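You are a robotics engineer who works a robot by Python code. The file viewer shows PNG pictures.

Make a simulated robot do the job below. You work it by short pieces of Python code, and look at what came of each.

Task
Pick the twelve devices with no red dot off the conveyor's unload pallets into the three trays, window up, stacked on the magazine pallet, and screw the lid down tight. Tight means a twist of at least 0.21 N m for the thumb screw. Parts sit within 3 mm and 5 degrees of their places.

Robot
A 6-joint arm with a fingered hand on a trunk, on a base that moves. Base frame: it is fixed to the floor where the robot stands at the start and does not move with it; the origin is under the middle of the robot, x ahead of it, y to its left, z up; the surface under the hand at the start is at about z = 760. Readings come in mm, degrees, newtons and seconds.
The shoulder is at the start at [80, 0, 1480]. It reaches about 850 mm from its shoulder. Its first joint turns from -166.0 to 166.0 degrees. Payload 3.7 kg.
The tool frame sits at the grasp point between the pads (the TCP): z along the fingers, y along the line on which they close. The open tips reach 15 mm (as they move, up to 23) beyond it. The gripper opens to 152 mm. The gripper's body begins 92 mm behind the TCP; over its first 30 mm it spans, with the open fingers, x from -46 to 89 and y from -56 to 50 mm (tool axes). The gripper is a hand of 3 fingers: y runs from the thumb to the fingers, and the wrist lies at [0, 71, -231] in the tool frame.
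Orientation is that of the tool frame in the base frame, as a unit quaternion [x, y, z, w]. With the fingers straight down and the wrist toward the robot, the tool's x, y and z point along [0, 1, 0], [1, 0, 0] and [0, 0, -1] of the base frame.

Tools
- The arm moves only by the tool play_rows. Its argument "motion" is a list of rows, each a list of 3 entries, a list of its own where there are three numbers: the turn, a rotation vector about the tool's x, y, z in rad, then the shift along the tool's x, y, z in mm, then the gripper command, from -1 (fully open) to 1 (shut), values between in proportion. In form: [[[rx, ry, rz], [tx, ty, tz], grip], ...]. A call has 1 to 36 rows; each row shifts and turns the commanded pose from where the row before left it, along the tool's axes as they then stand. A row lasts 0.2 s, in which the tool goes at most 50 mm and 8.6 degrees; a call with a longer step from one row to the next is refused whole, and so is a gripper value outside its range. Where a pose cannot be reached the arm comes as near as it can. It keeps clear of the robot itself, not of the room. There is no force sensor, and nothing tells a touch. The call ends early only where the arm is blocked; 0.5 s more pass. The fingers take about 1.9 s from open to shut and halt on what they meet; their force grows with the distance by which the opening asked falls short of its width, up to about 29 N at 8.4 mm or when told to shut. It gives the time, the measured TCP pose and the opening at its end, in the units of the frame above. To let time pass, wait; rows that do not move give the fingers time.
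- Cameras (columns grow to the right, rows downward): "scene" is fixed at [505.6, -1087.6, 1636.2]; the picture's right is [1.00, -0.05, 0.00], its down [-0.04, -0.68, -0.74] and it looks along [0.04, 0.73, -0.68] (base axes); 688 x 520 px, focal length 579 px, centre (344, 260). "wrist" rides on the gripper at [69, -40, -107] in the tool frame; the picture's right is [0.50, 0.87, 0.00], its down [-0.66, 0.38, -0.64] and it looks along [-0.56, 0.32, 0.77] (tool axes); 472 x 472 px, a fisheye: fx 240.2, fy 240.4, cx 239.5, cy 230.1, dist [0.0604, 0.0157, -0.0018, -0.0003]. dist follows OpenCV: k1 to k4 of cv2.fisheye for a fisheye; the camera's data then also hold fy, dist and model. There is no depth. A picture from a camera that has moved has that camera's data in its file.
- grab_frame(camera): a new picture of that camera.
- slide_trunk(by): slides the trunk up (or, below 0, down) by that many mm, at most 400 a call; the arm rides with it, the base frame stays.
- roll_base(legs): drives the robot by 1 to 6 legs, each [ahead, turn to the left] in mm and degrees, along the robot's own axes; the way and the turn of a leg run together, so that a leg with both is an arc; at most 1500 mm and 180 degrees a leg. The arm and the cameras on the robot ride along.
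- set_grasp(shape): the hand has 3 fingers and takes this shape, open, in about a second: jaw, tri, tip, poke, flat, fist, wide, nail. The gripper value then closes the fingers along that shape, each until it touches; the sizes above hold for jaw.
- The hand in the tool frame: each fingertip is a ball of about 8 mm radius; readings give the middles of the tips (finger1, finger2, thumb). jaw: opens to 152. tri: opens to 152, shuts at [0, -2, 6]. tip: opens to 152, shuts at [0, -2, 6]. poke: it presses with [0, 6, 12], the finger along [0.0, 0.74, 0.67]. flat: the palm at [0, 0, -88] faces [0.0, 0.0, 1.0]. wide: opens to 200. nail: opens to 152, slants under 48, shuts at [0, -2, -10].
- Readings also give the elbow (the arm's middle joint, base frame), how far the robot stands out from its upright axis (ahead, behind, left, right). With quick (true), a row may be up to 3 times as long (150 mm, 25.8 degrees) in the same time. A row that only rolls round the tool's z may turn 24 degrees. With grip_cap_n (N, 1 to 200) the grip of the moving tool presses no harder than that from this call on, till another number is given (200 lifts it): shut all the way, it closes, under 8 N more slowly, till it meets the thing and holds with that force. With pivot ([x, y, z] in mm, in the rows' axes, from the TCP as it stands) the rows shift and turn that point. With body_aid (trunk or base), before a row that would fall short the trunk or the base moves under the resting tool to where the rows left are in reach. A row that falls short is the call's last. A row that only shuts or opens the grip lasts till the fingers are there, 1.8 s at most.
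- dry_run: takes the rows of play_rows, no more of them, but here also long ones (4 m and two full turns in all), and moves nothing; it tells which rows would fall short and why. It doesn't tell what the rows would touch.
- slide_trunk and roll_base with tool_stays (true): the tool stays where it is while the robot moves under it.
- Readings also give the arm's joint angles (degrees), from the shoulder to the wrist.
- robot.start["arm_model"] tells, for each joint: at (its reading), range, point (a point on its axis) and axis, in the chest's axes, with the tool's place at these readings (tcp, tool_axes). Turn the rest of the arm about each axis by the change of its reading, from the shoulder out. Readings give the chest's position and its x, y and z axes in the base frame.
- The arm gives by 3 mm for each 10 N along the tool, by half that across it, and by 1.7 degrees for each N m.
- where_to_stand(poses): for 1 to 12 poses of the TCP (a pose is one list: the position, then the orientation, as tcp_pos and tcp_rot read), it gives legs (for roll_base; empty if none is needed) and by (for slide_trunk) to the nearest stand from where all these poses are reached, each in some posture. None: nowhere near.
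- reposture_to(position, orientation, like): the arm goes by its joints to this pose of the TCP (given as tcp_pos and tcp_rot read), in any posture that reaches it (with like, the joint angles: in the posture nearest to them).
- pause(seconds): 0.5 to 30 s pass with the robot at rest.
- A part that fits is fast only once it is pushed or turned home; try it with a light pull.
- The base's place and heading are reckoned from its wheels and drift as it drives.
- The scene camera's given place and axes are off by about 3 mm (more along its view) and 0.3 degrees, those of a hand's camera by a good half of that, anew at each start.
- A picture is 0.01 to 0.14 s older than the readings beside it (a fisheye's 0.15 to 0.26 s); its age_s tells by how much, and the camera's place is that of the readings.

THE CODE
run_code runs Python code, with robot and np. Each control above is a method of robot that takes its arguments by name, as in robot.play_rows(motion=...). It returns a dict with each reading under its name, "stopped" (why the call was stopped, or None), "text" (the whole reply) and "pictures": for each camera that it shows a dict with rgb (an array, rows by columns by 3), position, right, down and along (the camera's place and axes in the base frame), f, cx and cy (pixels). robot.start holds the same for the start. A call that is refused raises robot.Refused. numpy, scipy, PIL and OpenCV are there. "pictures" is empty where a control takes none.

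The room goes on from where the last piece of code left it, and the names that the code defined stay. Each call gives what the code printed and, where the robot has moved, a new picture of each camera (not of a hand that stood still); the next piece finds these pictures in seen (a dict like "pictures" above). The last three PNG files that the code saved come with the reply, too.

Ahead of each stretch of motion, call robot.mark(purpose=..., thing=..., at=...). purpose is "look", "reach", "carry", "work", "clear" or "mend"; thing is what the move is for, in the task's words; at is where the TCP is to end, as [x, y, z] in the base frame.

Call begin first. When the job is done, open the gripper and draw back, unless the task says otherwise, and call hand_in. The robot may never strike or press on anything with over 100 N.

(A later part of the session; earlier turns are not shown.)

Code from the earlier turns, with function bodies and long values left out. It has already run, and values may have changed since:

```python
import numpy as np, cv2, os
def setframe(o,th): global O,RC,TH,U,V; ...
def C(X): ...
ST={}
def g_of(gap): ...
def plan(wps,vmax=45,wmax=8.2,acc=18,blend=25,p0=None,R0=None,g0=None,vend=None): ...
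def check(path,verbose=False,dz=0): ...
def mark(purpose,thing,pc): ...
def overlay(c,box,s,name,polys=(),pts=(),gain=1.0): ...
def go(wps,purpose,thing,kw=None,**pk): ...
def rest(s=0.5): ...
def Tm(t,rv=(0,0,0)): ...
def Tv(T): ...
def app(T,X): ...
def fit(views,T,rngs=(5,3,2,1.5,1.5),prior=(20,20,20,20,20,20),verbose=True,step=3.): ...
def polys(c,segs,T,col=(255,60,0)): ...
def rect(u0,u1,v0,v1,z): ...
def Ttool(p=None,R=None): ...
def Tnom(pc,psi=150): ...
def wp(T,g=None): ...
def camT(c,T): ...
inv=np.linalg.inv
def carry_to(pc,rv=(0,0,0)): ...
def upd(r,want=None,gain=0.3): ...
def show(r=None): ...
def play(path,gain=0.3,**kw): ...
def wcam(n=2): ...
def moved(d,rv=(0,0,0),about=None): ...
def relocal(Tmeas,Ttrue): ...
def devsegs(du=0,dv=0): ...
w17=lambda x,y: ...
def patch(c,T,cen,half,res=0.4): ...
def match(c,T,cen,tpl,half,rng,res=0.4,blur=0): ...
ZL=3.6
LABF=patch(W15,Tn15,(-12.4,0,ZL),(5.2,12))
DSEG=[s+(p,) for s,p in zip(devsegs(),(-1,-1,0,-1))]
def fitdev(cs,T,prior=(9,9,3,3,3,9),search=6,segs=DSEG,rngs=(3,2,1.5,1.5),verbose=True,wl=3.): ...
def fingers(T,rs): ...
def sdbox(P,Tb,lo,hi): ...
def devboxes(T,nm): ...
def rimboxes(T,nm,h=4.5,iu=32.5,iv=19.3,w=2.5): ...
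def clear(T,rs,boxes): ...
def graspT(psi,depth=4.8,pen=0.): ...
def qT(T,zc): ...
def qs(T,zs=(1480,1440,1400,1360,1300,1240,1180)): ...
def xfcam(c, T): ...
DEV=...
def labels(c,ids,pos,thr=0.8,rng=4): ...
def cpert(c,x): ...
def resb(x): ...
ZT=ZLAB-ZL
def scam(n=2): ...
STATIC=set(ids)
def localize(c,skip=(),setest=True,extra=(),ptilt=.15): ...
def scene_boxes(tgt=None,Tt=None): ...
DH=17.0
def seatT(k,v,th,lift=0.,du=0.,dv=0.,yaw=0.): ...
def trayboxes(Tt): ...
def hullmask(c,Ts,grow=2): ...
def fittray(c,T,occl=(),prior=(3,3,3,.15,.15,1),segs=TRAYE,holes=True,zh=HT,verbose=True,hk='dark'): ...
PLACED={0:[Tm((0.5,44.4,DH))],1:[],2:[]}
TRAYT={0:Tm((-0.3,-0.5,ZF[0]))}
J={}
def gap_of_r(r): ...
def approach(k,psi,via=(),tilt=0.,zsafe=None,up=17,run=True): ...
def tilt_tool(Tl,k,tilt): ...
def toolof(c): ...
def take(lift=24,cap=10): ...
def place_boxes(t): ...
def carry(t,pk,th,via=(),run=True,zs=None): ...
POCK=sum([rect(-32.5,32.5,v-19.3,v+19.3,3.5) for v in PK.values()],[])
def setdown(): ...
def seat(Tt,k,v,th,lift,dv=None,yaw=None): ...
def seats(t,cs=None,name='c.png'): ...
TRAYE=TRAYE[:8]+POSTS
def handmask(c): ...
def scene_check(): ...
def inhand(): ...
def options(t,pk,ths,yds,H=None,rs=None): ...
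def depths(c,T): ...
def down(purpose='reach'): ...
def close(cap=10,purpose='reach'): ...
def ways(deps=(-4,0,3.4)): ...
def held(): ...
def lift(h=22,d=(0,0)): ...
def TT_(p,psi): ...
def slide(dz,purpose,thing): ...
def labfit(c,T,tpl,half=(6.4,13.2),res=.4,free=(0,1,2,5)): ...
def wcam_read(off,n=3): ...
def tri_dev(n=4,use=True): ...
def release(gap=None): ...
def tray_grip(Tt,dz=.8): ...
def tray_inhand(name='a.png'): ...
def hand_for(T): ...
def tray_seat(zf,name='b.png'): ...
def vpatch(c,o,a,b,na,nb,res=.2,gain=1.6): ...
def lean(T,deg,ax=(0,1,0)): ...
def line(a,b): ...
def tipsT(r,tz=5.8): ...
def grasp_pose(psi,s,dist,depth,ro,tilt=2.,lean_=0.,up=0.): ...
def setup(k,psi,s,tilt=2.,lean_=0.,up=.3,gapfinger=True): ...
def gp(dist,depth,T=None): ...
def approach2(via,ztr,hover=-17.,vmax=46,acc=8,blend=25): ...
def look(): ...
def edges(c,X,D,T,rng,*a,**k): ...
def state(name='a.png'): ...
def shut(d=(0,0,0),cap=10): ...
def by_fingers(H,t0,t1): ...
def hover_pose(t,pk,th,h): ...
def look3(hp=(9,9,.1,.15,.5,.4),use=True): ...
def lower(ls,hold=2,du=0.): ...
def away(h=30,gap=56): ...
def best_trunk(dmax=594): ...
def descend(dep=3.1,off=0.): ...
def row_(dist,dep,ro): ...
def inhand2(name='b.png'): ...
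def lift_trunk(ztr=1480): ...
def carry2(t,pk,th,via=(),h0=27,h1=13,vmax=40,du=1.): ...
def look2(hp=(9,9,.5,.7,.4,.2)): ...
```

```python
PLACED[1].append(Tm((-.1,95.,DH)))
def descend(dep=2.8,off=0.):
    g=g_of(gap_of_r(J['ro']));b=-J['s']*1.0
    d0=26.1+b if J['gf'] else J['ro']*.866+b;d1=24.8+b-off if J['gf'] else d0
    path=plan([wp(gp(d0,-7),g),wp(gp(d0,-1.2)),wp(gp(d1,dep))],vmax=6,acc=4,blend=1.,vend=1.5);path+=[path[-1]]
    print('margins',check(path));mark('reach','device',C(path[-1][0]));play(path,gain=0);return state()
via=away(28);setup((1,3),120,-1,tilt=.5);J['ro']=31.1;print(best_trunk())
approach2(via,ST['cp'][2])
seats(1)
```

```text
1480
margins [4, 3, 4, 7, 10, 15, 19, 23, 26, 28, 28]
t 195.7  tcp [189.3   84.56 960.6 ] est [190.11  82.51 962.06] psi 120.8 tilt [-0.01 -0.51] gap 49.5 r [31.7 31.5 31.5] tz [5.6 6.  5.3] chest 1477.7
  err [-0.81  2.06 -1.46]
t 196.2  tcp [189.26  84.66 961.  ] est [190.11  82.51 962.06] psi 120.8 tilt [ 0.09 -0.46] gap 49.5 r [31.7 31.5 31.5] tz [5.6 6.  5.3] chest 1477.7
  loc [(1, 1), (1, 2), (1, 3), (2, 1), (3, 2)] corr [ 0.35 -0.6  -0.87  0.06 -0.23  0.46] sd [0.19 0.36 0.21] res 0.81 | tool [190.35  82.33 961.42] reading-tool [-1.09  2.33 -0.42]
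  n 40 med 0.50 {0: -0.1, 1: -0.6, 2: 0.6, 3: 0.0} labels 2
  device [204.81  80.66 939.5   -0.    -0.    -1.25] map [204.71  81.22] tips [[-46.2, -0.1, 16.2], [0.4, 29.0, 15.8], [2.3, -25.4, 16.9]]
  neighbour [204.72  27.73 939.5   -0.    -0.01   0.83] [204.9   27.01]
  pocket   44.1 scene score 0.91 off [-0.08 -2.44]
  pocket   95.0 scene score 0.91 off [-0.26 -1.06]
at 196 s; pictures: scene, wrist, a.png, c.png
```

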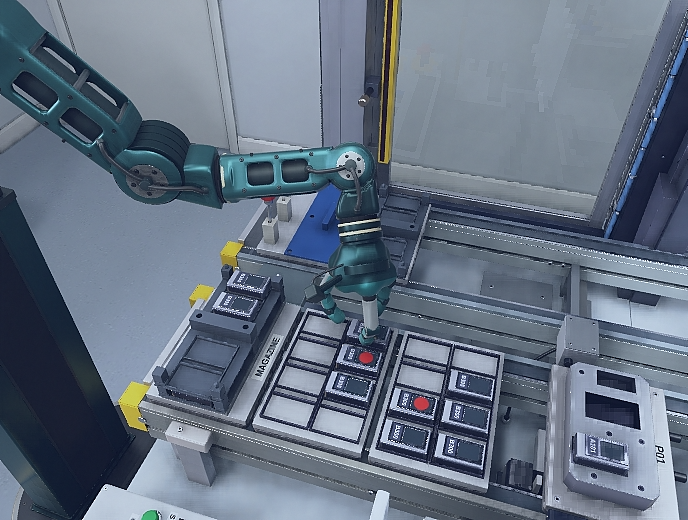

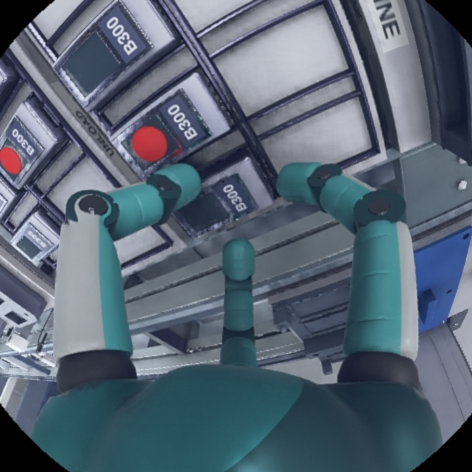

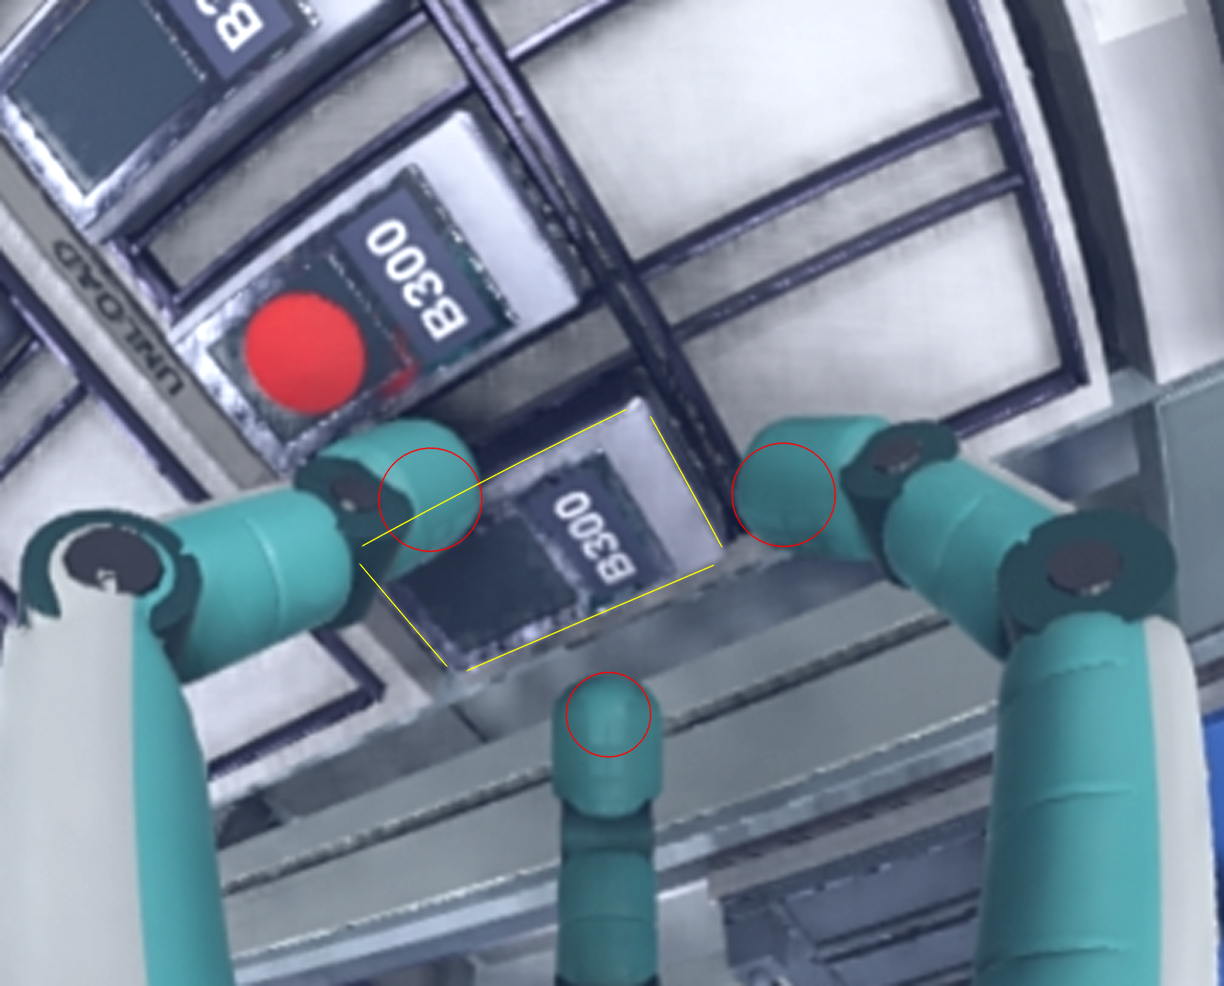

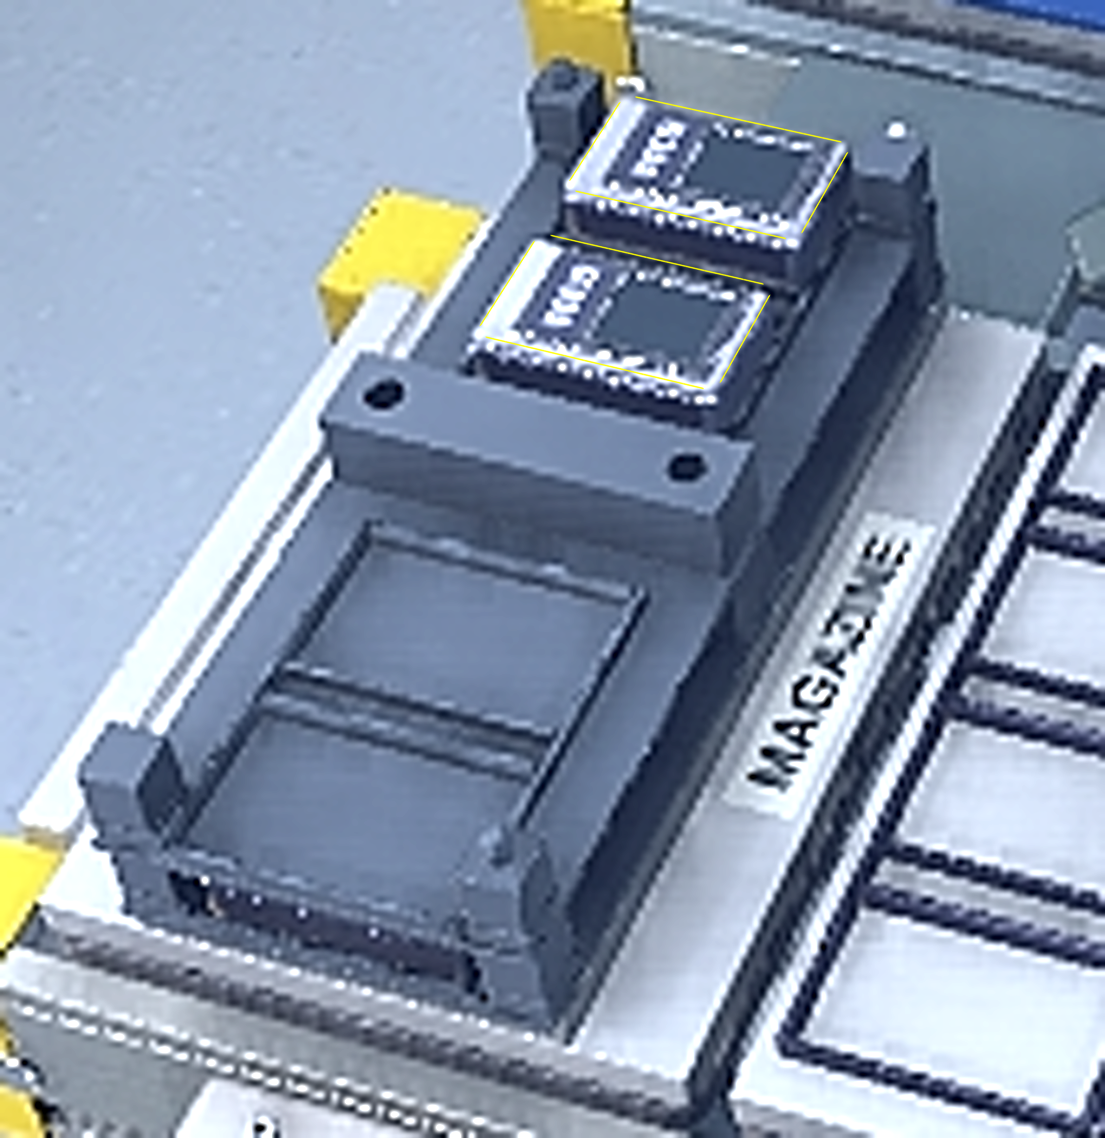

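```python
S=scam(8)
for k in sorted(STATIC):print(k,match(S,Tm((*DEV[k],ZT)),(-12.4,0,ZL),LABF,(5.2,12),4,blur=0.8)[1:])
c0=wcam(4);cc=localize(c0,skip=[(1,1)],setest=False)
for k in sorted(STATIC):print(k,match(cc,Tm((*DEV[k],ZT)),(-12.4,0,ZL),LABF,(5.2,12),4,blur=0.3)[1:])
```

```text
(1, 1) (np.float32(0.9165192), array([ 0.17, -0.98,  0.  ]))
(1, 2) (np.float32(0.91125005), array([-0.1 , -0.14,  0.  ]))
(1, 3) (np.float32(0.51719606), array([-1.02, -0.53,  0.  ]))
(2, 0) (np.float32(0.82370615), array([ 0.02, -0.01,  0.  ]))
(2, 1) (np.float32(0.8740964), array([-0.1 , -1.02,  0.  ]))
(3, 0) (np.float32(0.84117174), array([0.01, 0.  , 0.  ]))
(3, 1) (np.float32(0.8533831), array([0.02, 0.03, 0.  ]))
(3, 2) (np.float32(0.91283363), array([ 0.03, -0.09,  0.  ]))
  loc [(1, 2), (1, 3), (2, 1), (3, 2)] corr [ 0.41 -0.95  0.67  0.16  0.19  0.21] sd [0.25 0.41 0.37] res 0.49 | tool [190.16  81.82 962.15] reading-tool [-0.9   2.83 -1.15]
(1, 1) (np.float32(0.97441316), array([ 0.37, -0.7 ,  0.  ]))
(1, 2) (np.float32(0.97590935), array([-0.01,  0.13,  0.  ]))
(1, 3) (np.float32(0.96021926), array([ 0.05, -0.15,  0.  ]))
(2, 0) (np.float32(0.0), array([-4., -4.,  0.]))
(2, 1) (np.float32(0.9498129), array([-0.14, -0.35,  0.  ]))
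(3, 0) (np.float32(0.0), array([-4., -4.,  0.]))
(3, 1) (np.float32(0.0), array([-3.4, -4. ,  0. ]))
(3, 2) (np.float32(0.83101976), array([-0.03,  0.31,  0.  ]))
at 196 s; pictures: none, as the robot has not moved
```

```python
DEV[(1,1)]=DEV[(1,1)]+[.25,-.9];DEV[(2,1)]=DEV[(2,1)]+[-.1,-.7]
k=J['k'];c=localize(wcam(4));J['c']=c
J['T']=J['Td']=fitdev([c],Tm((*DEV[k],ZT)),prior=(9,9,.05,.05,.05,.12));print(Tv(J['T']))
D=descend(3.0)
```

```text
loc [(1, 1), (1, 2), (1, 3), (2, 1), (3, 2)] corr [ 0.37 -0.85  1.07  0.1   0.26  0.13] sd [0.14 0.3  0.18] res 0.18 | tool [190.09  81.75 962.43] reading-tool [-0.83  2.91 -1.43]
  n 41 med 0.53 {0: -0.2, 1: -1.0, 2: 0.4, 3: -0.0} labels 2
[204.71  80.85 939.5   -0.     0.    -0.02]
margins [29, 30, 31, 32, 32, 32]
t 197.5  tcp [188.93  84.11 941.  ] est [190.11  82.04 942.07] psi 119.6 tilt [-0.02 -0.51] gap 49.1 r [31.7 31.5 31.5] tz [5.6 6.  5.3] chest 1477.7
  err [-1.18  2.07 -1.07]
  loc [(1, 1), (3, 2)] corr [-0.85 -0.16  0.05  0.03 -0.1  -0.37] sd [0.22 0.69 0.96] res 0.02 | tool [189.87  81.68 942.21] reading-tool [-0.94  2.43 -1.21]
  n 27 med 0.38 {0: -0.2, 2: 0.6, 3: 0.0} labels 2
  hand off [-0.24 -0.36  0.15] device moved [-0.11 -0.48 -0.   -0.    0.   -0.25] 
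  tips [[-46.5, 0.8, -2.9], [1.0, 28.4, -3.5], [1.1, -26.0, -2.3]]
  neighbour moved [-0.56 -0.56] yaw 0.3
at 198 s; pictures: scene, wrist, a.png
```

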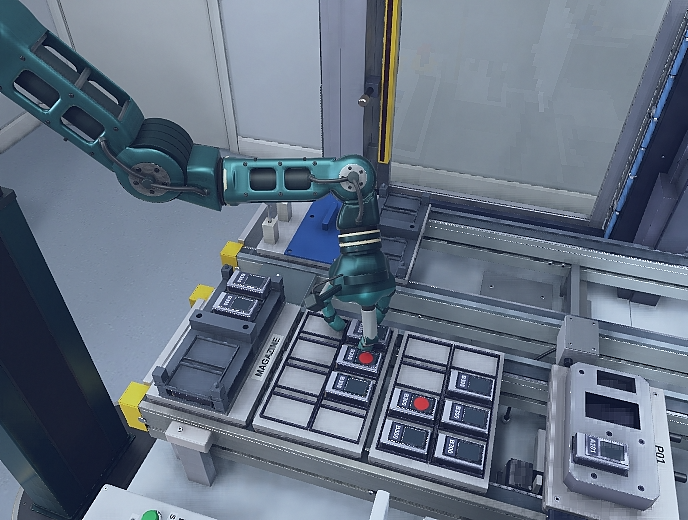

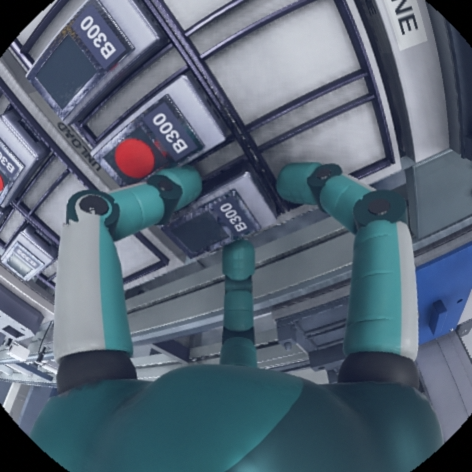

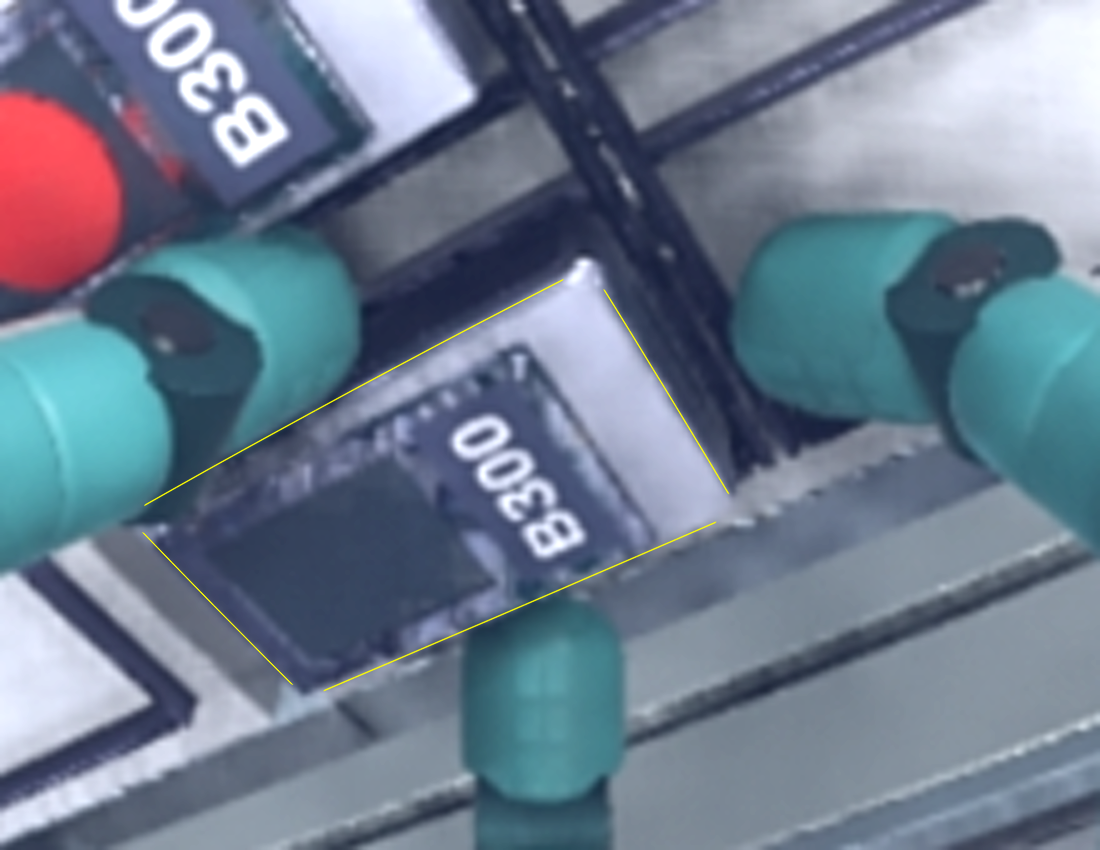

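```python
def sound(D):
    o=np.argsort(D[:,1]);p=D[[o[0],o[2]]];ok=p[:,2].max()<-1.3 and 45.5<p[1,1]-p[0,1]<49.8
    print('  sound',ok);return ok
def lift_arm(h=30,d=(0,0)):
    k=J['k'];STATIC.discard(k);J['tips']=np.array(ST['r']['fingertips'])
    go([wp(moved(np.array([0,0,12.]))),wp(moved(np.array([d[0],d[1],h])))],'carry','device',vmax=12,acc=3,blend=5,vend=8,kw=dict(gain=0));rest();return inhand2()
D=shut((0,0,0))
if sound(D):
    d=lift_arm(32,(-4,0));J.update(yaw=0,dv=0);options(1,'C',(6.5,8,9.5),[(0,0)])
```

```text
t 198.6  tcp [189.53  84.22 941.3 ] est [190.11  82.04 942.07] psi 119.9 tilt [-0.06 -0.41] gap 42.0 r [25.4 29.1 27. ] tz [6.  6.1 4.4] chest 1477.6
  err [-0.58  2.18 -0.77]
  loc [(1, 1), (3, 2)] corr [-1.06 -0.75  0.18  0.02 -0.09 -0.37] sd [0.22 0.69 0.96] res 0.02 | tool [189.65  81.07 942.33] reading-tool [-0.12  3.15 -1.03]
  n 24 med 0.50 {0: -0.5, 1: -1.3, 2: 0.3, 3: 0.2} labels 2
  hand off [-0.46 -0.97  0.27] device moved [-0.93  0.42 -0.   -0.    0.   -0.26] 
  tips [[-39.5, 0.3, -3.2], [0.7, 24.7, -3.5], [-1.3, -24.1, -1.4]]
  neighbour moved [-0.62 -0.52] yaw 0.3
  sound True
margins [32, 31, 29, 27, 26]
t 200.0  tcp [186.88  83.9  972.4 ] est [186.11  82.04 974.07] psi 119.6 tilt [ 0.04 -0.36] gap 41.4 r [24.1 27.4 27. ] tz [4.6 6.8 4.4] chest 1477.6
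  err [ 0.77  1.86 -1.67]
t 200.5  tcp [186.84  83.99 972.1 ] est [186.11  82.04 974.07] psi 119.6 tilt [-0.06 -0.41] gap 41.4 r [24.1 27.4 27. ] tz [4.6 6.8 4.4] chest 1477.6
  n 20 med 0.31 {0: -0.5, 2: 0.3, 3: 0.2} labels 2
  change in hand [ 0.89  0.71  0.02 -0.53  0.52 -0.06] 
  tips in device frame [[-38.6, -0.2, -1.8], [-0.7, 23.3, -3.3], [-1.7, -24.1, -1.6]] device tilt [-1.37  0.61  0.04]
  th 6.5 yaw 0 dv 0 [{}, {'bar': 1.2}, {'rim': 2.2}] open [{}, {'bar': 0.5}, {'rim': 1.7}]
  th 8 yaw 0 dv 0 [{}, {'bar': 2.2}, {'rim': 2.0}] open [{}, {'bar': 1.6}, {'rim': 1.4}]
  th 9.5 yaw 0 dv 0 [{}, {'bar': 3.3}, {'rim': 1.6}] open [{}, {'bar': 2.6}, {'floor': 4.4, 'rim': 1.1}]
at 201 s; pictures: scene, wrist, a.png, b.png
```

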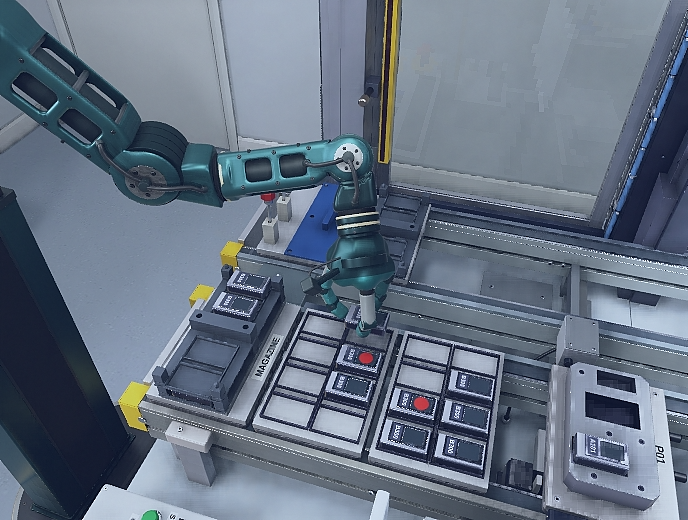

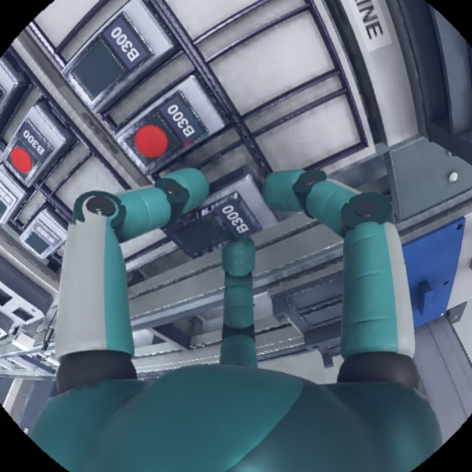

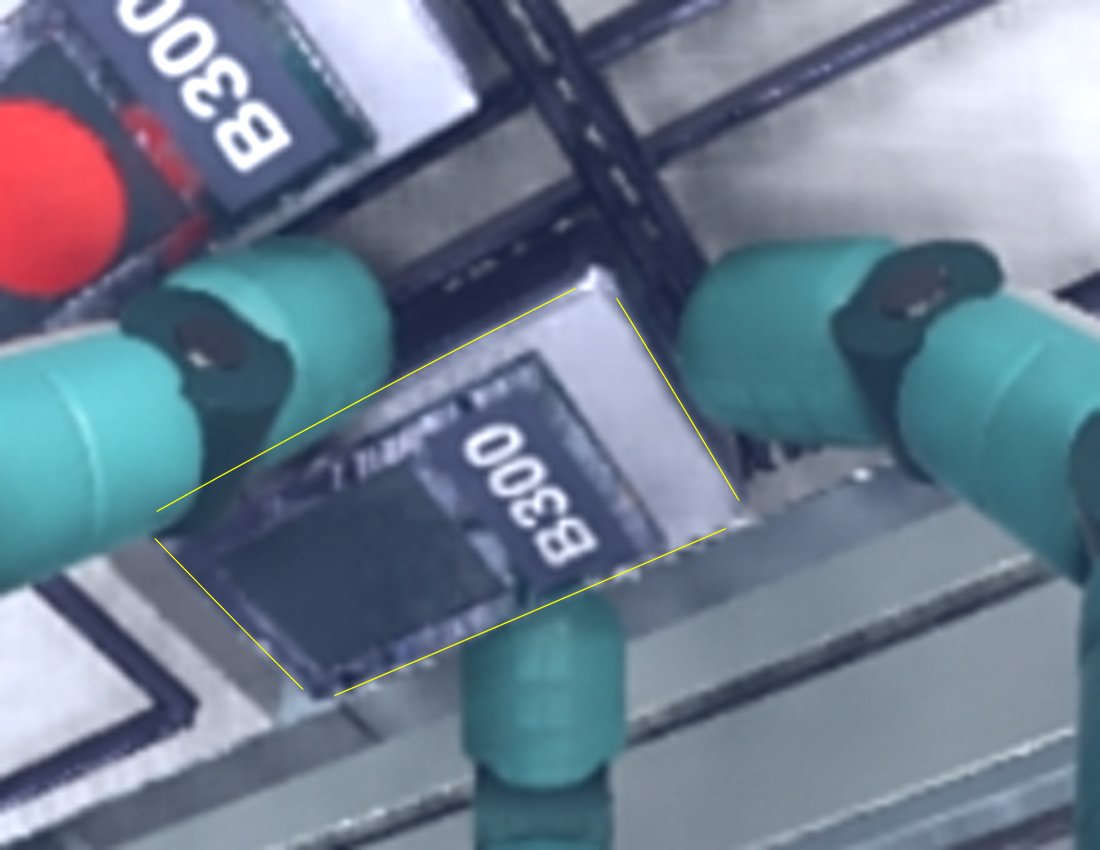

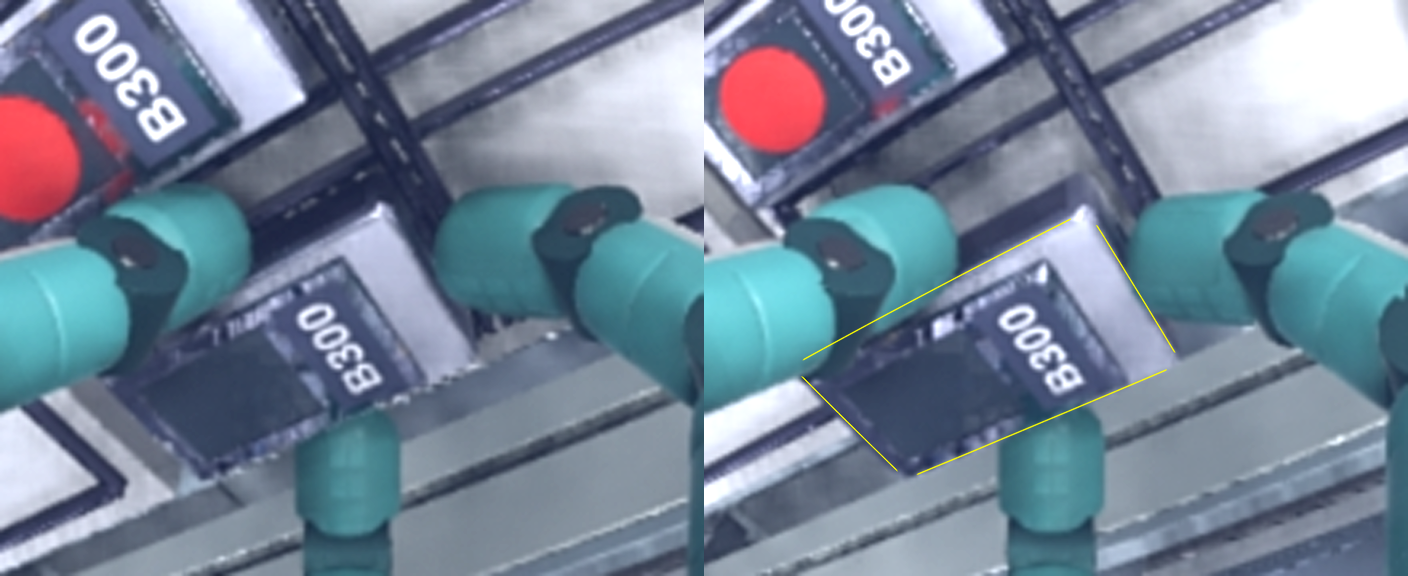

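```python
c=localize(wcam(3))
carry2(1,'C',7.3,via=[((115,5,1010),120,None)],h0=28,h1=13,du=4)
```

```text
loc [(1, 1), (1, 2), (2, 1), (3, 2)] corr [ 0.91 -0.03  1.78  0.07  0.42 -0.64] sd [0.26 0.36 0.47] res 0.21 | tool [186.98  81.69 975.63] reading-tool [-0.14  2.3  -3.53]
margins [24, 23, 20, 18, 16, 15, 15, 15, 16, 18, 19]
t 203.2  tcp [-16.48 -46.52 992.8 ] est [-14.67 -48.11 997.57] psi 121.0 tilt [0.98 7.81] gap 40.0 r [24.  27.5 27. ] tz [4.2 4.7 4.4] chest 1477.6
  err [-1.8   1.59 -4.77]
t 203.7  tcp [-16.51 -46.43 992.7 ] est [-14.67 -48.11 997.57] psi 121.0 tilt [0.98 7.81] gap 40.4 r [24.  27.5 27. ] tz [4.2 4.7 4.4] chest 1477.6
  n 17 med 0.28 {0: -0.1, 2: 0.1, 3: -0.5} labels 2
  tray n 98 med 0.25 {0: 0.1, 1: 0.2, 2: 0.1, 3: -1.1, 4: -0.1, 5: 0.0, 6: -0.7, 7: -0.0, 8: 0.1, 9: 0.0, 11: -0.4, 12: 0.6} holes [array([ 0.4, -0.2])] -> [  0.18  -1.54 966.42   0.35   0.48  -0.69]
  start [  2.29  -1.01 965.22   0.35   0.48  -0.75] change in hand [-0.69 -0.66  0.12 -0.   -0.37  0.24] 
  device in tray [ -0.61 -46.49  29.53   9.48  -0.81   0.94] seat [  0.   -46.3   19.12   7.3    0.     0.  ]
  bottom corners [[-31.1, -17.7, 9.4], [-31.7, 17.4, 15.2], [30.9, -16.8, 10.3], [30.3, 18.3, 16.2]]
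  tips in tray [[-38.5, -45.8, 26.8], [-0.9, -22.3, 30.1], [-1.3, -69.3, 24.0]]
  scene score 0.54 [0.32 3.98] along ray 2.05 left [-0.26  2.6 ]
  seated 44.1 (np.float32(0.8944038), array([-0.4 , -3.03,  0.  ]))
  seated 95.0 (np.float32(0.85644853), array([-0.58, -2.7 ,  0.  ]))
at 204 s; pictures: scene, wrist, c.png
```

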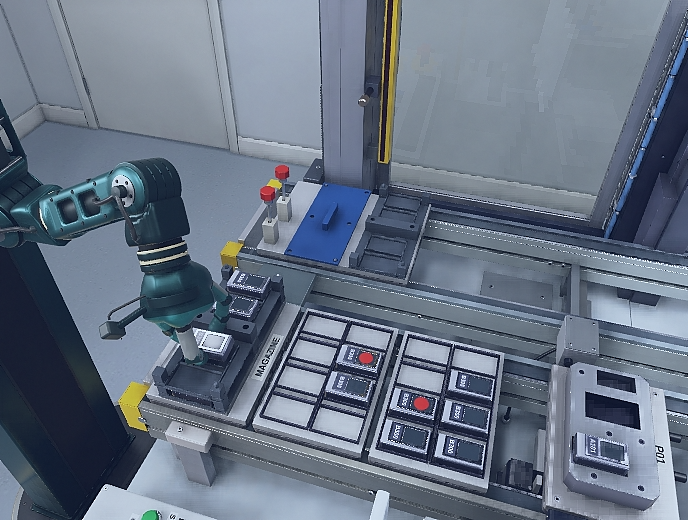

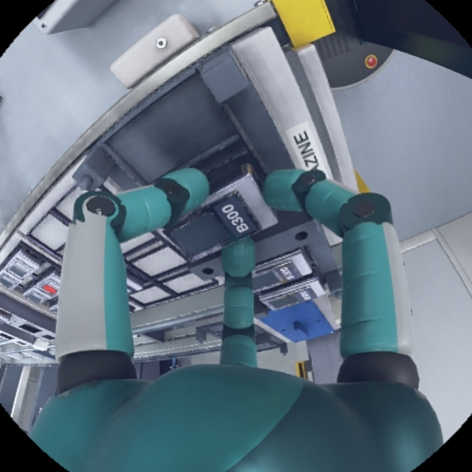

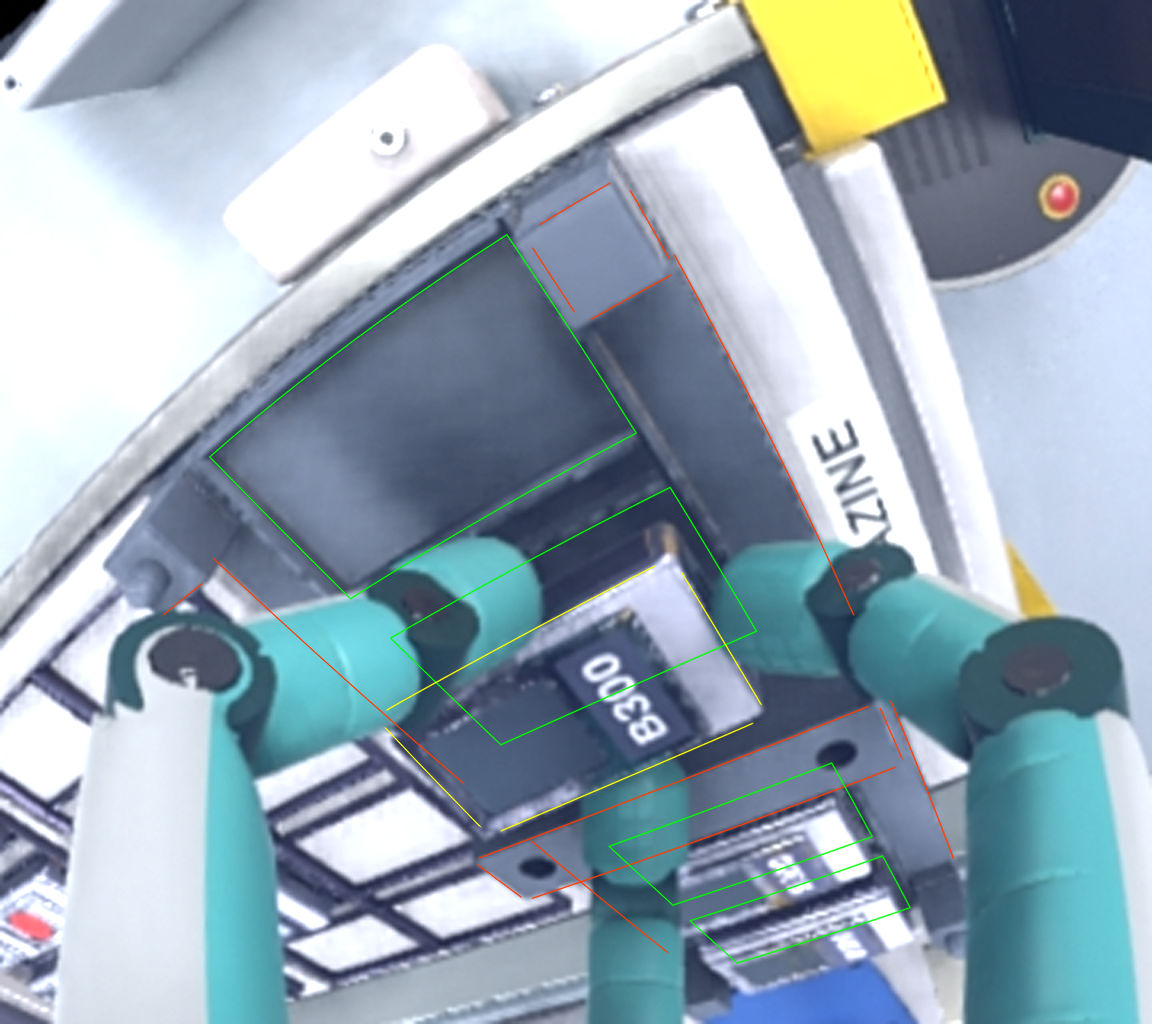

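```python
T=fitdev([J['cl']],Ttool()@J['H']@Tm((0,0,0),(-1.3,0,0)),prior=(9,9,.2,.1,.3,.5),search=0);J['H']=inv(Ttool())@T;print(Tv(inv(J['Tt'])@T))
J.update(th=8.2,dv=0,yaw=.2);d=lower((7.5,.9))
```

```text
n 19 med 0.38 {0: -0.2, 1: 1.0, 2: -0.0, 3: -0.7} labels 2
[ -0.6  -46.46  29.55   8.18  -0.91   1.36]
margins [18, 18, 19, 19, 19, 19]
t 205.4  tcp [-15.01 -45.88 984.5 ] est [-14.1  -47.94 988.52] psi 119.6 tilt [0.11 7.98] gap 40.9 r [24.  27.5 27. ] tz [4.2 4.7 4.4] chest 1477.6
  err [-0.91  2.06 -4.02]
  n 19 med 0.25 {0: -0.2, 2: 0.2, 3: 0.0} labels 2
  tray n 82 med 0.24 {0: 0.1, 1: 0.4, 2: 0.6, 3: 0.1, 4: -0.1, 5: 0.1, 6: -1.1, 7: -0.2, 8: 0.1, 11: -0.6, 12: 0.7} holes [array([ 0.8, -0.1])] -> [  0.12  -1.06 965.36   0.18   0.43  -0.35]
  start [  1.26  -1.43 964.25   0.18   0.42  -0.54] change in hand [ 0.07  0.05 -0.01 -0.08 -0.06  0.02] 
  device in tray [ -0.12 -47.09  21.18   8.3   -0.02  -0.12] seat [  0.01 -46.61  19.36   8.2    0.01   0.2 ]
  bottom corners [[-31.2, -18.2, 1.8], [-31.1, 17.0, 6.9], [30.8, -18.3, 1.8], [30.9, 16.9, 6.9]]
  tips in tray [[-38.1, -45.5, 19.1], [0.2, -23.0, 21.9], [-1.6, -70.0, 15.5]]
  scene score 0.56 [-0.14  4.18] along ray 1.66 left [-0.28  2.72]
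  seated 44.1 (np.float32(0.89807683), array([ 0.28, -2.83,  0.  ]))
  seated 95.0 (np.float32(0.8635338), array([ 0.13, -2.1 ,  0.  ]))
  off seat [-0.13 -0.48  1.81  0.1  -0.03 -0.32]
at 205 s; pictures: scene, wrist, c.png
```

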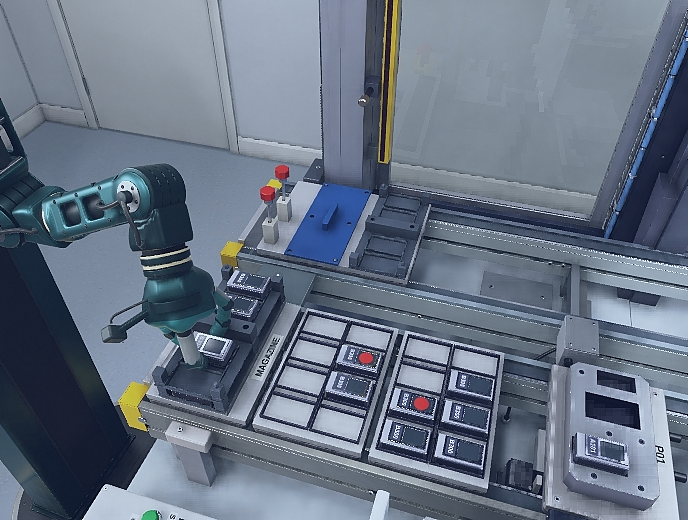

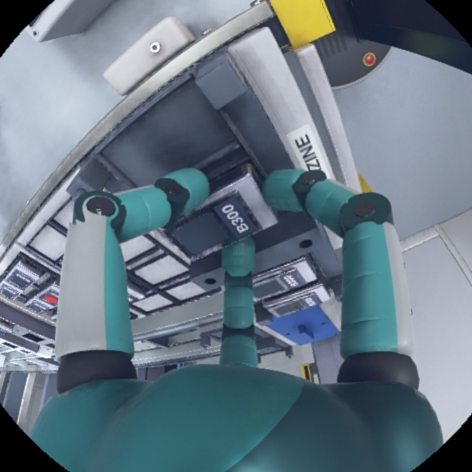

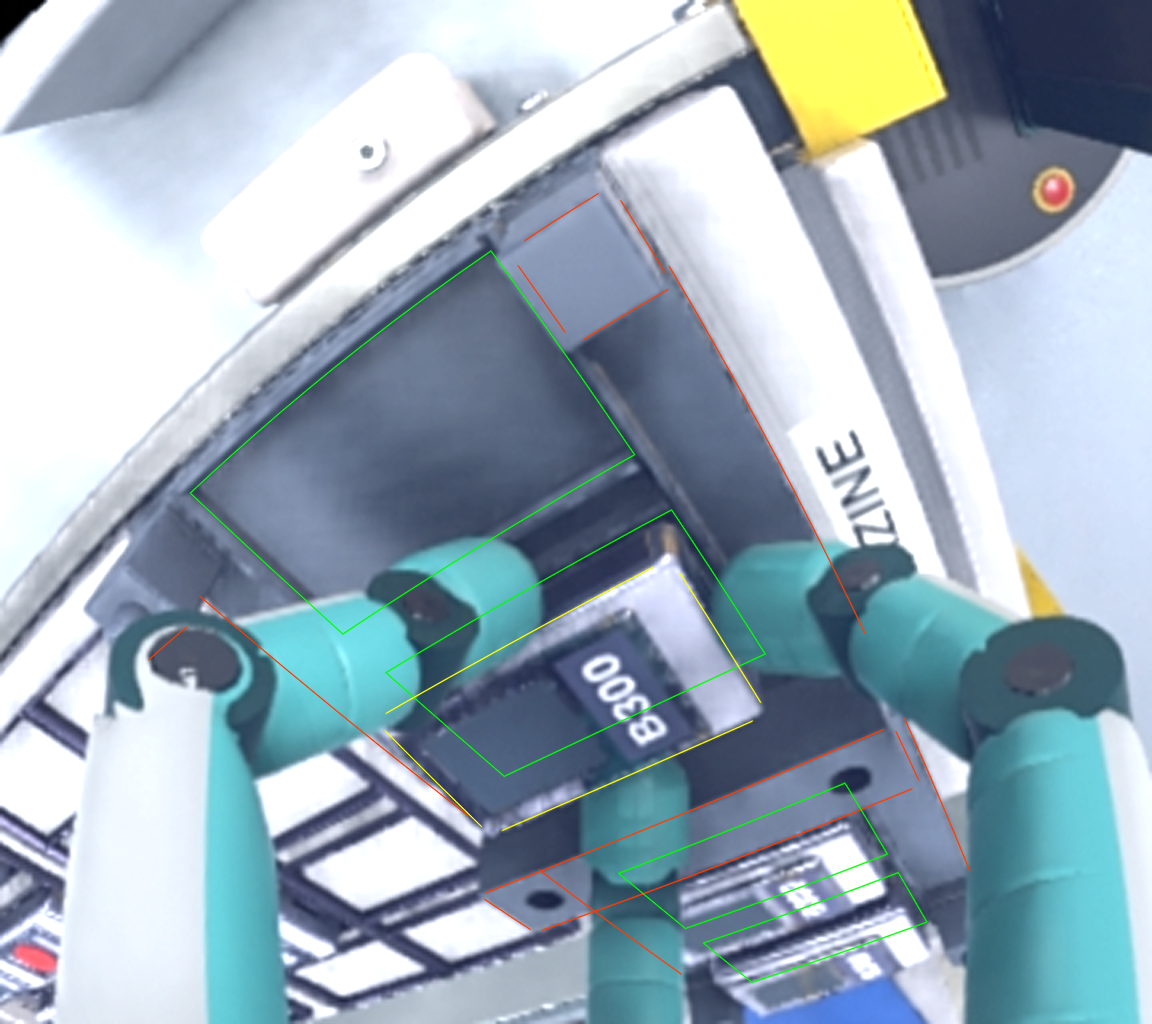

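```python
sh=release(49)
```

```text
t 206.9  tcp [-15.19 -46.26 985.  ] est [-14.1  -47.94 988.52] psi 119.6 tilt [0.11 7.98] gap 48.7 r [27.9 31.3 32. ] tz [5.1 4.6 5. ] chest 1477.6
  free radius 32.5 short by [4.6 1.2 0.5]
  n 34 med 0.44 {0: -0.5, 1: -0.1, 2: -0.0, 3: 0.4} labels 2
  if flat [  1.21 -45.68  17.    -0.     0.     0.48]
  scene check 0.85449487 [-0.34  0.83  0.  ]
at 207 s; pictures: scene, wrist, c.png
```

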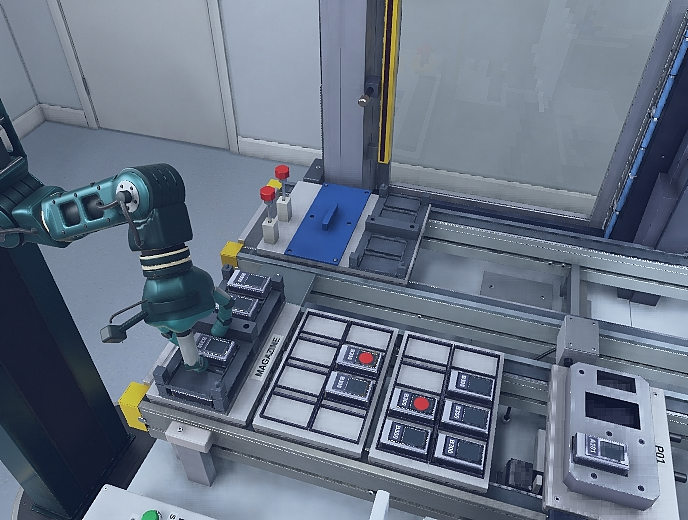

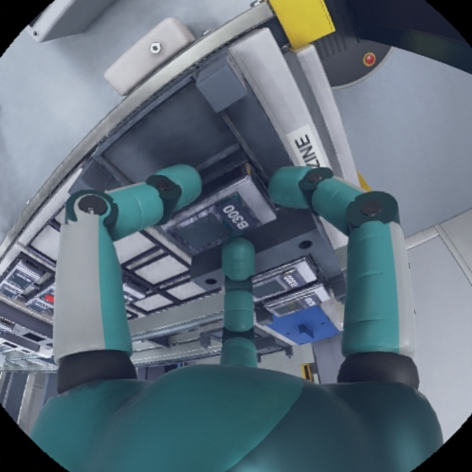

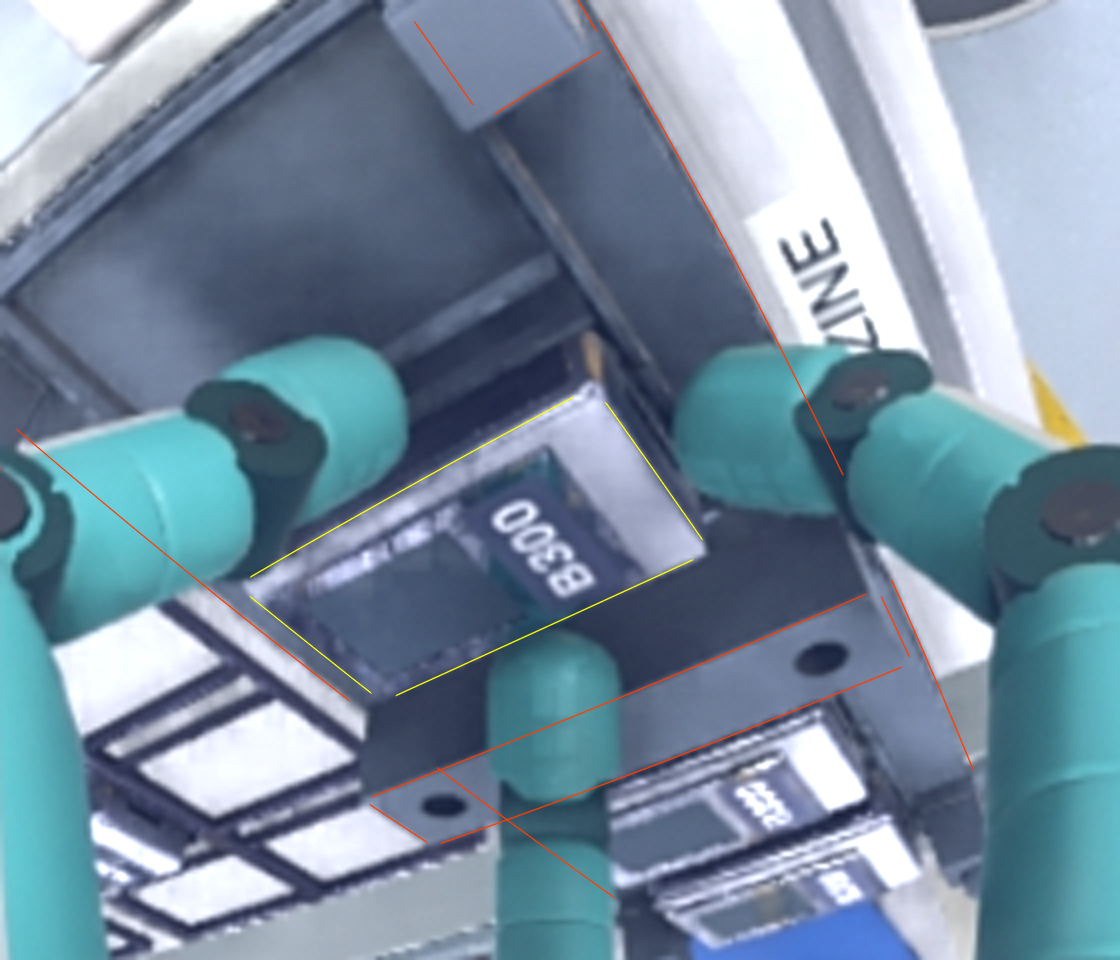

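```python
PLACED[1].append(Tm((1.,-45.2,DH)));relocal(J['Tt'],TRAYT[1])
via=away(28);setup((2,0),115.5,1,tilt=1.5);J['ro']=31.3;z=best_trunk();print(z)
approach2(via,z)
seats(1)
```

```text
1395
margins [19, 16, 14, 15, 16, 18, 21, 25, 28, 32, 35, 38]
t 209.9  tcp [ 284.25  -81.58 1043.  ] est [ 285.37  -81.2  1044.22] psi 115.9 tilt [-0.31  1.61] gap 47.8 r [31.5 31.2 31.7] tz [5.5 6.4 5.6] chest 1477.6
  err [-1.12 -0.38 -1.22]
t 211.5  tcp [285.81 -79.74 959.8 ] est [285.37 -81.2  962.52] psi 116.0 tilt [-0.2   1.65] gap 47.8 r [31.5 31.2 31.7] tz [5.5 6.4 5.6] chest 1395.9
t 212.0  tcp [285.72 -79.77 959.3 ] est [285.37 -81.2  962.52] psi 116.0 tilt [-0.2   1.65] gap 47.8 r [31.5 31.2 31.7] tz [5.5 6.4 5.6] chest 1395.9
  loc [(2, 0), (2, 1), (3, 0), (3, 1)] corr [-0.12 -2.11 -0.72  0.08  0.05  0.18] sd [0.31 0.33 0.4 ] res 0.11 | tool [284.95 -83.02 961.86] reading-tool [ 0.77  3.25 -2.56]
  n 37 med 0.25 {0: -0.1, 1: -1.1, 2: 0.0, 3: -0.3} labels 2
  device [299.83 -80.99 939.5   -0.    -0.    -0.15] map [299.92 -80.97] tips [[-46.3, 0.1, 16.9], [3.3, 23.5, 16.6], [-1.0, -30.4, 16.0]]
  neighbour [299.65 -27.79 939.5    0.     0.     0.39] [299.77 -27.7 ]
  pocket   44.1 scene score 0.90 off [0.67 0.51]
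  pocket   95.0 scene score 0.85 off [0.57 1.3 ]
  pocket  -45.2 scene score 0.91 off [0.22 1.93]
at 212 s; pictures: scene, wrist, a.png, c.png
```

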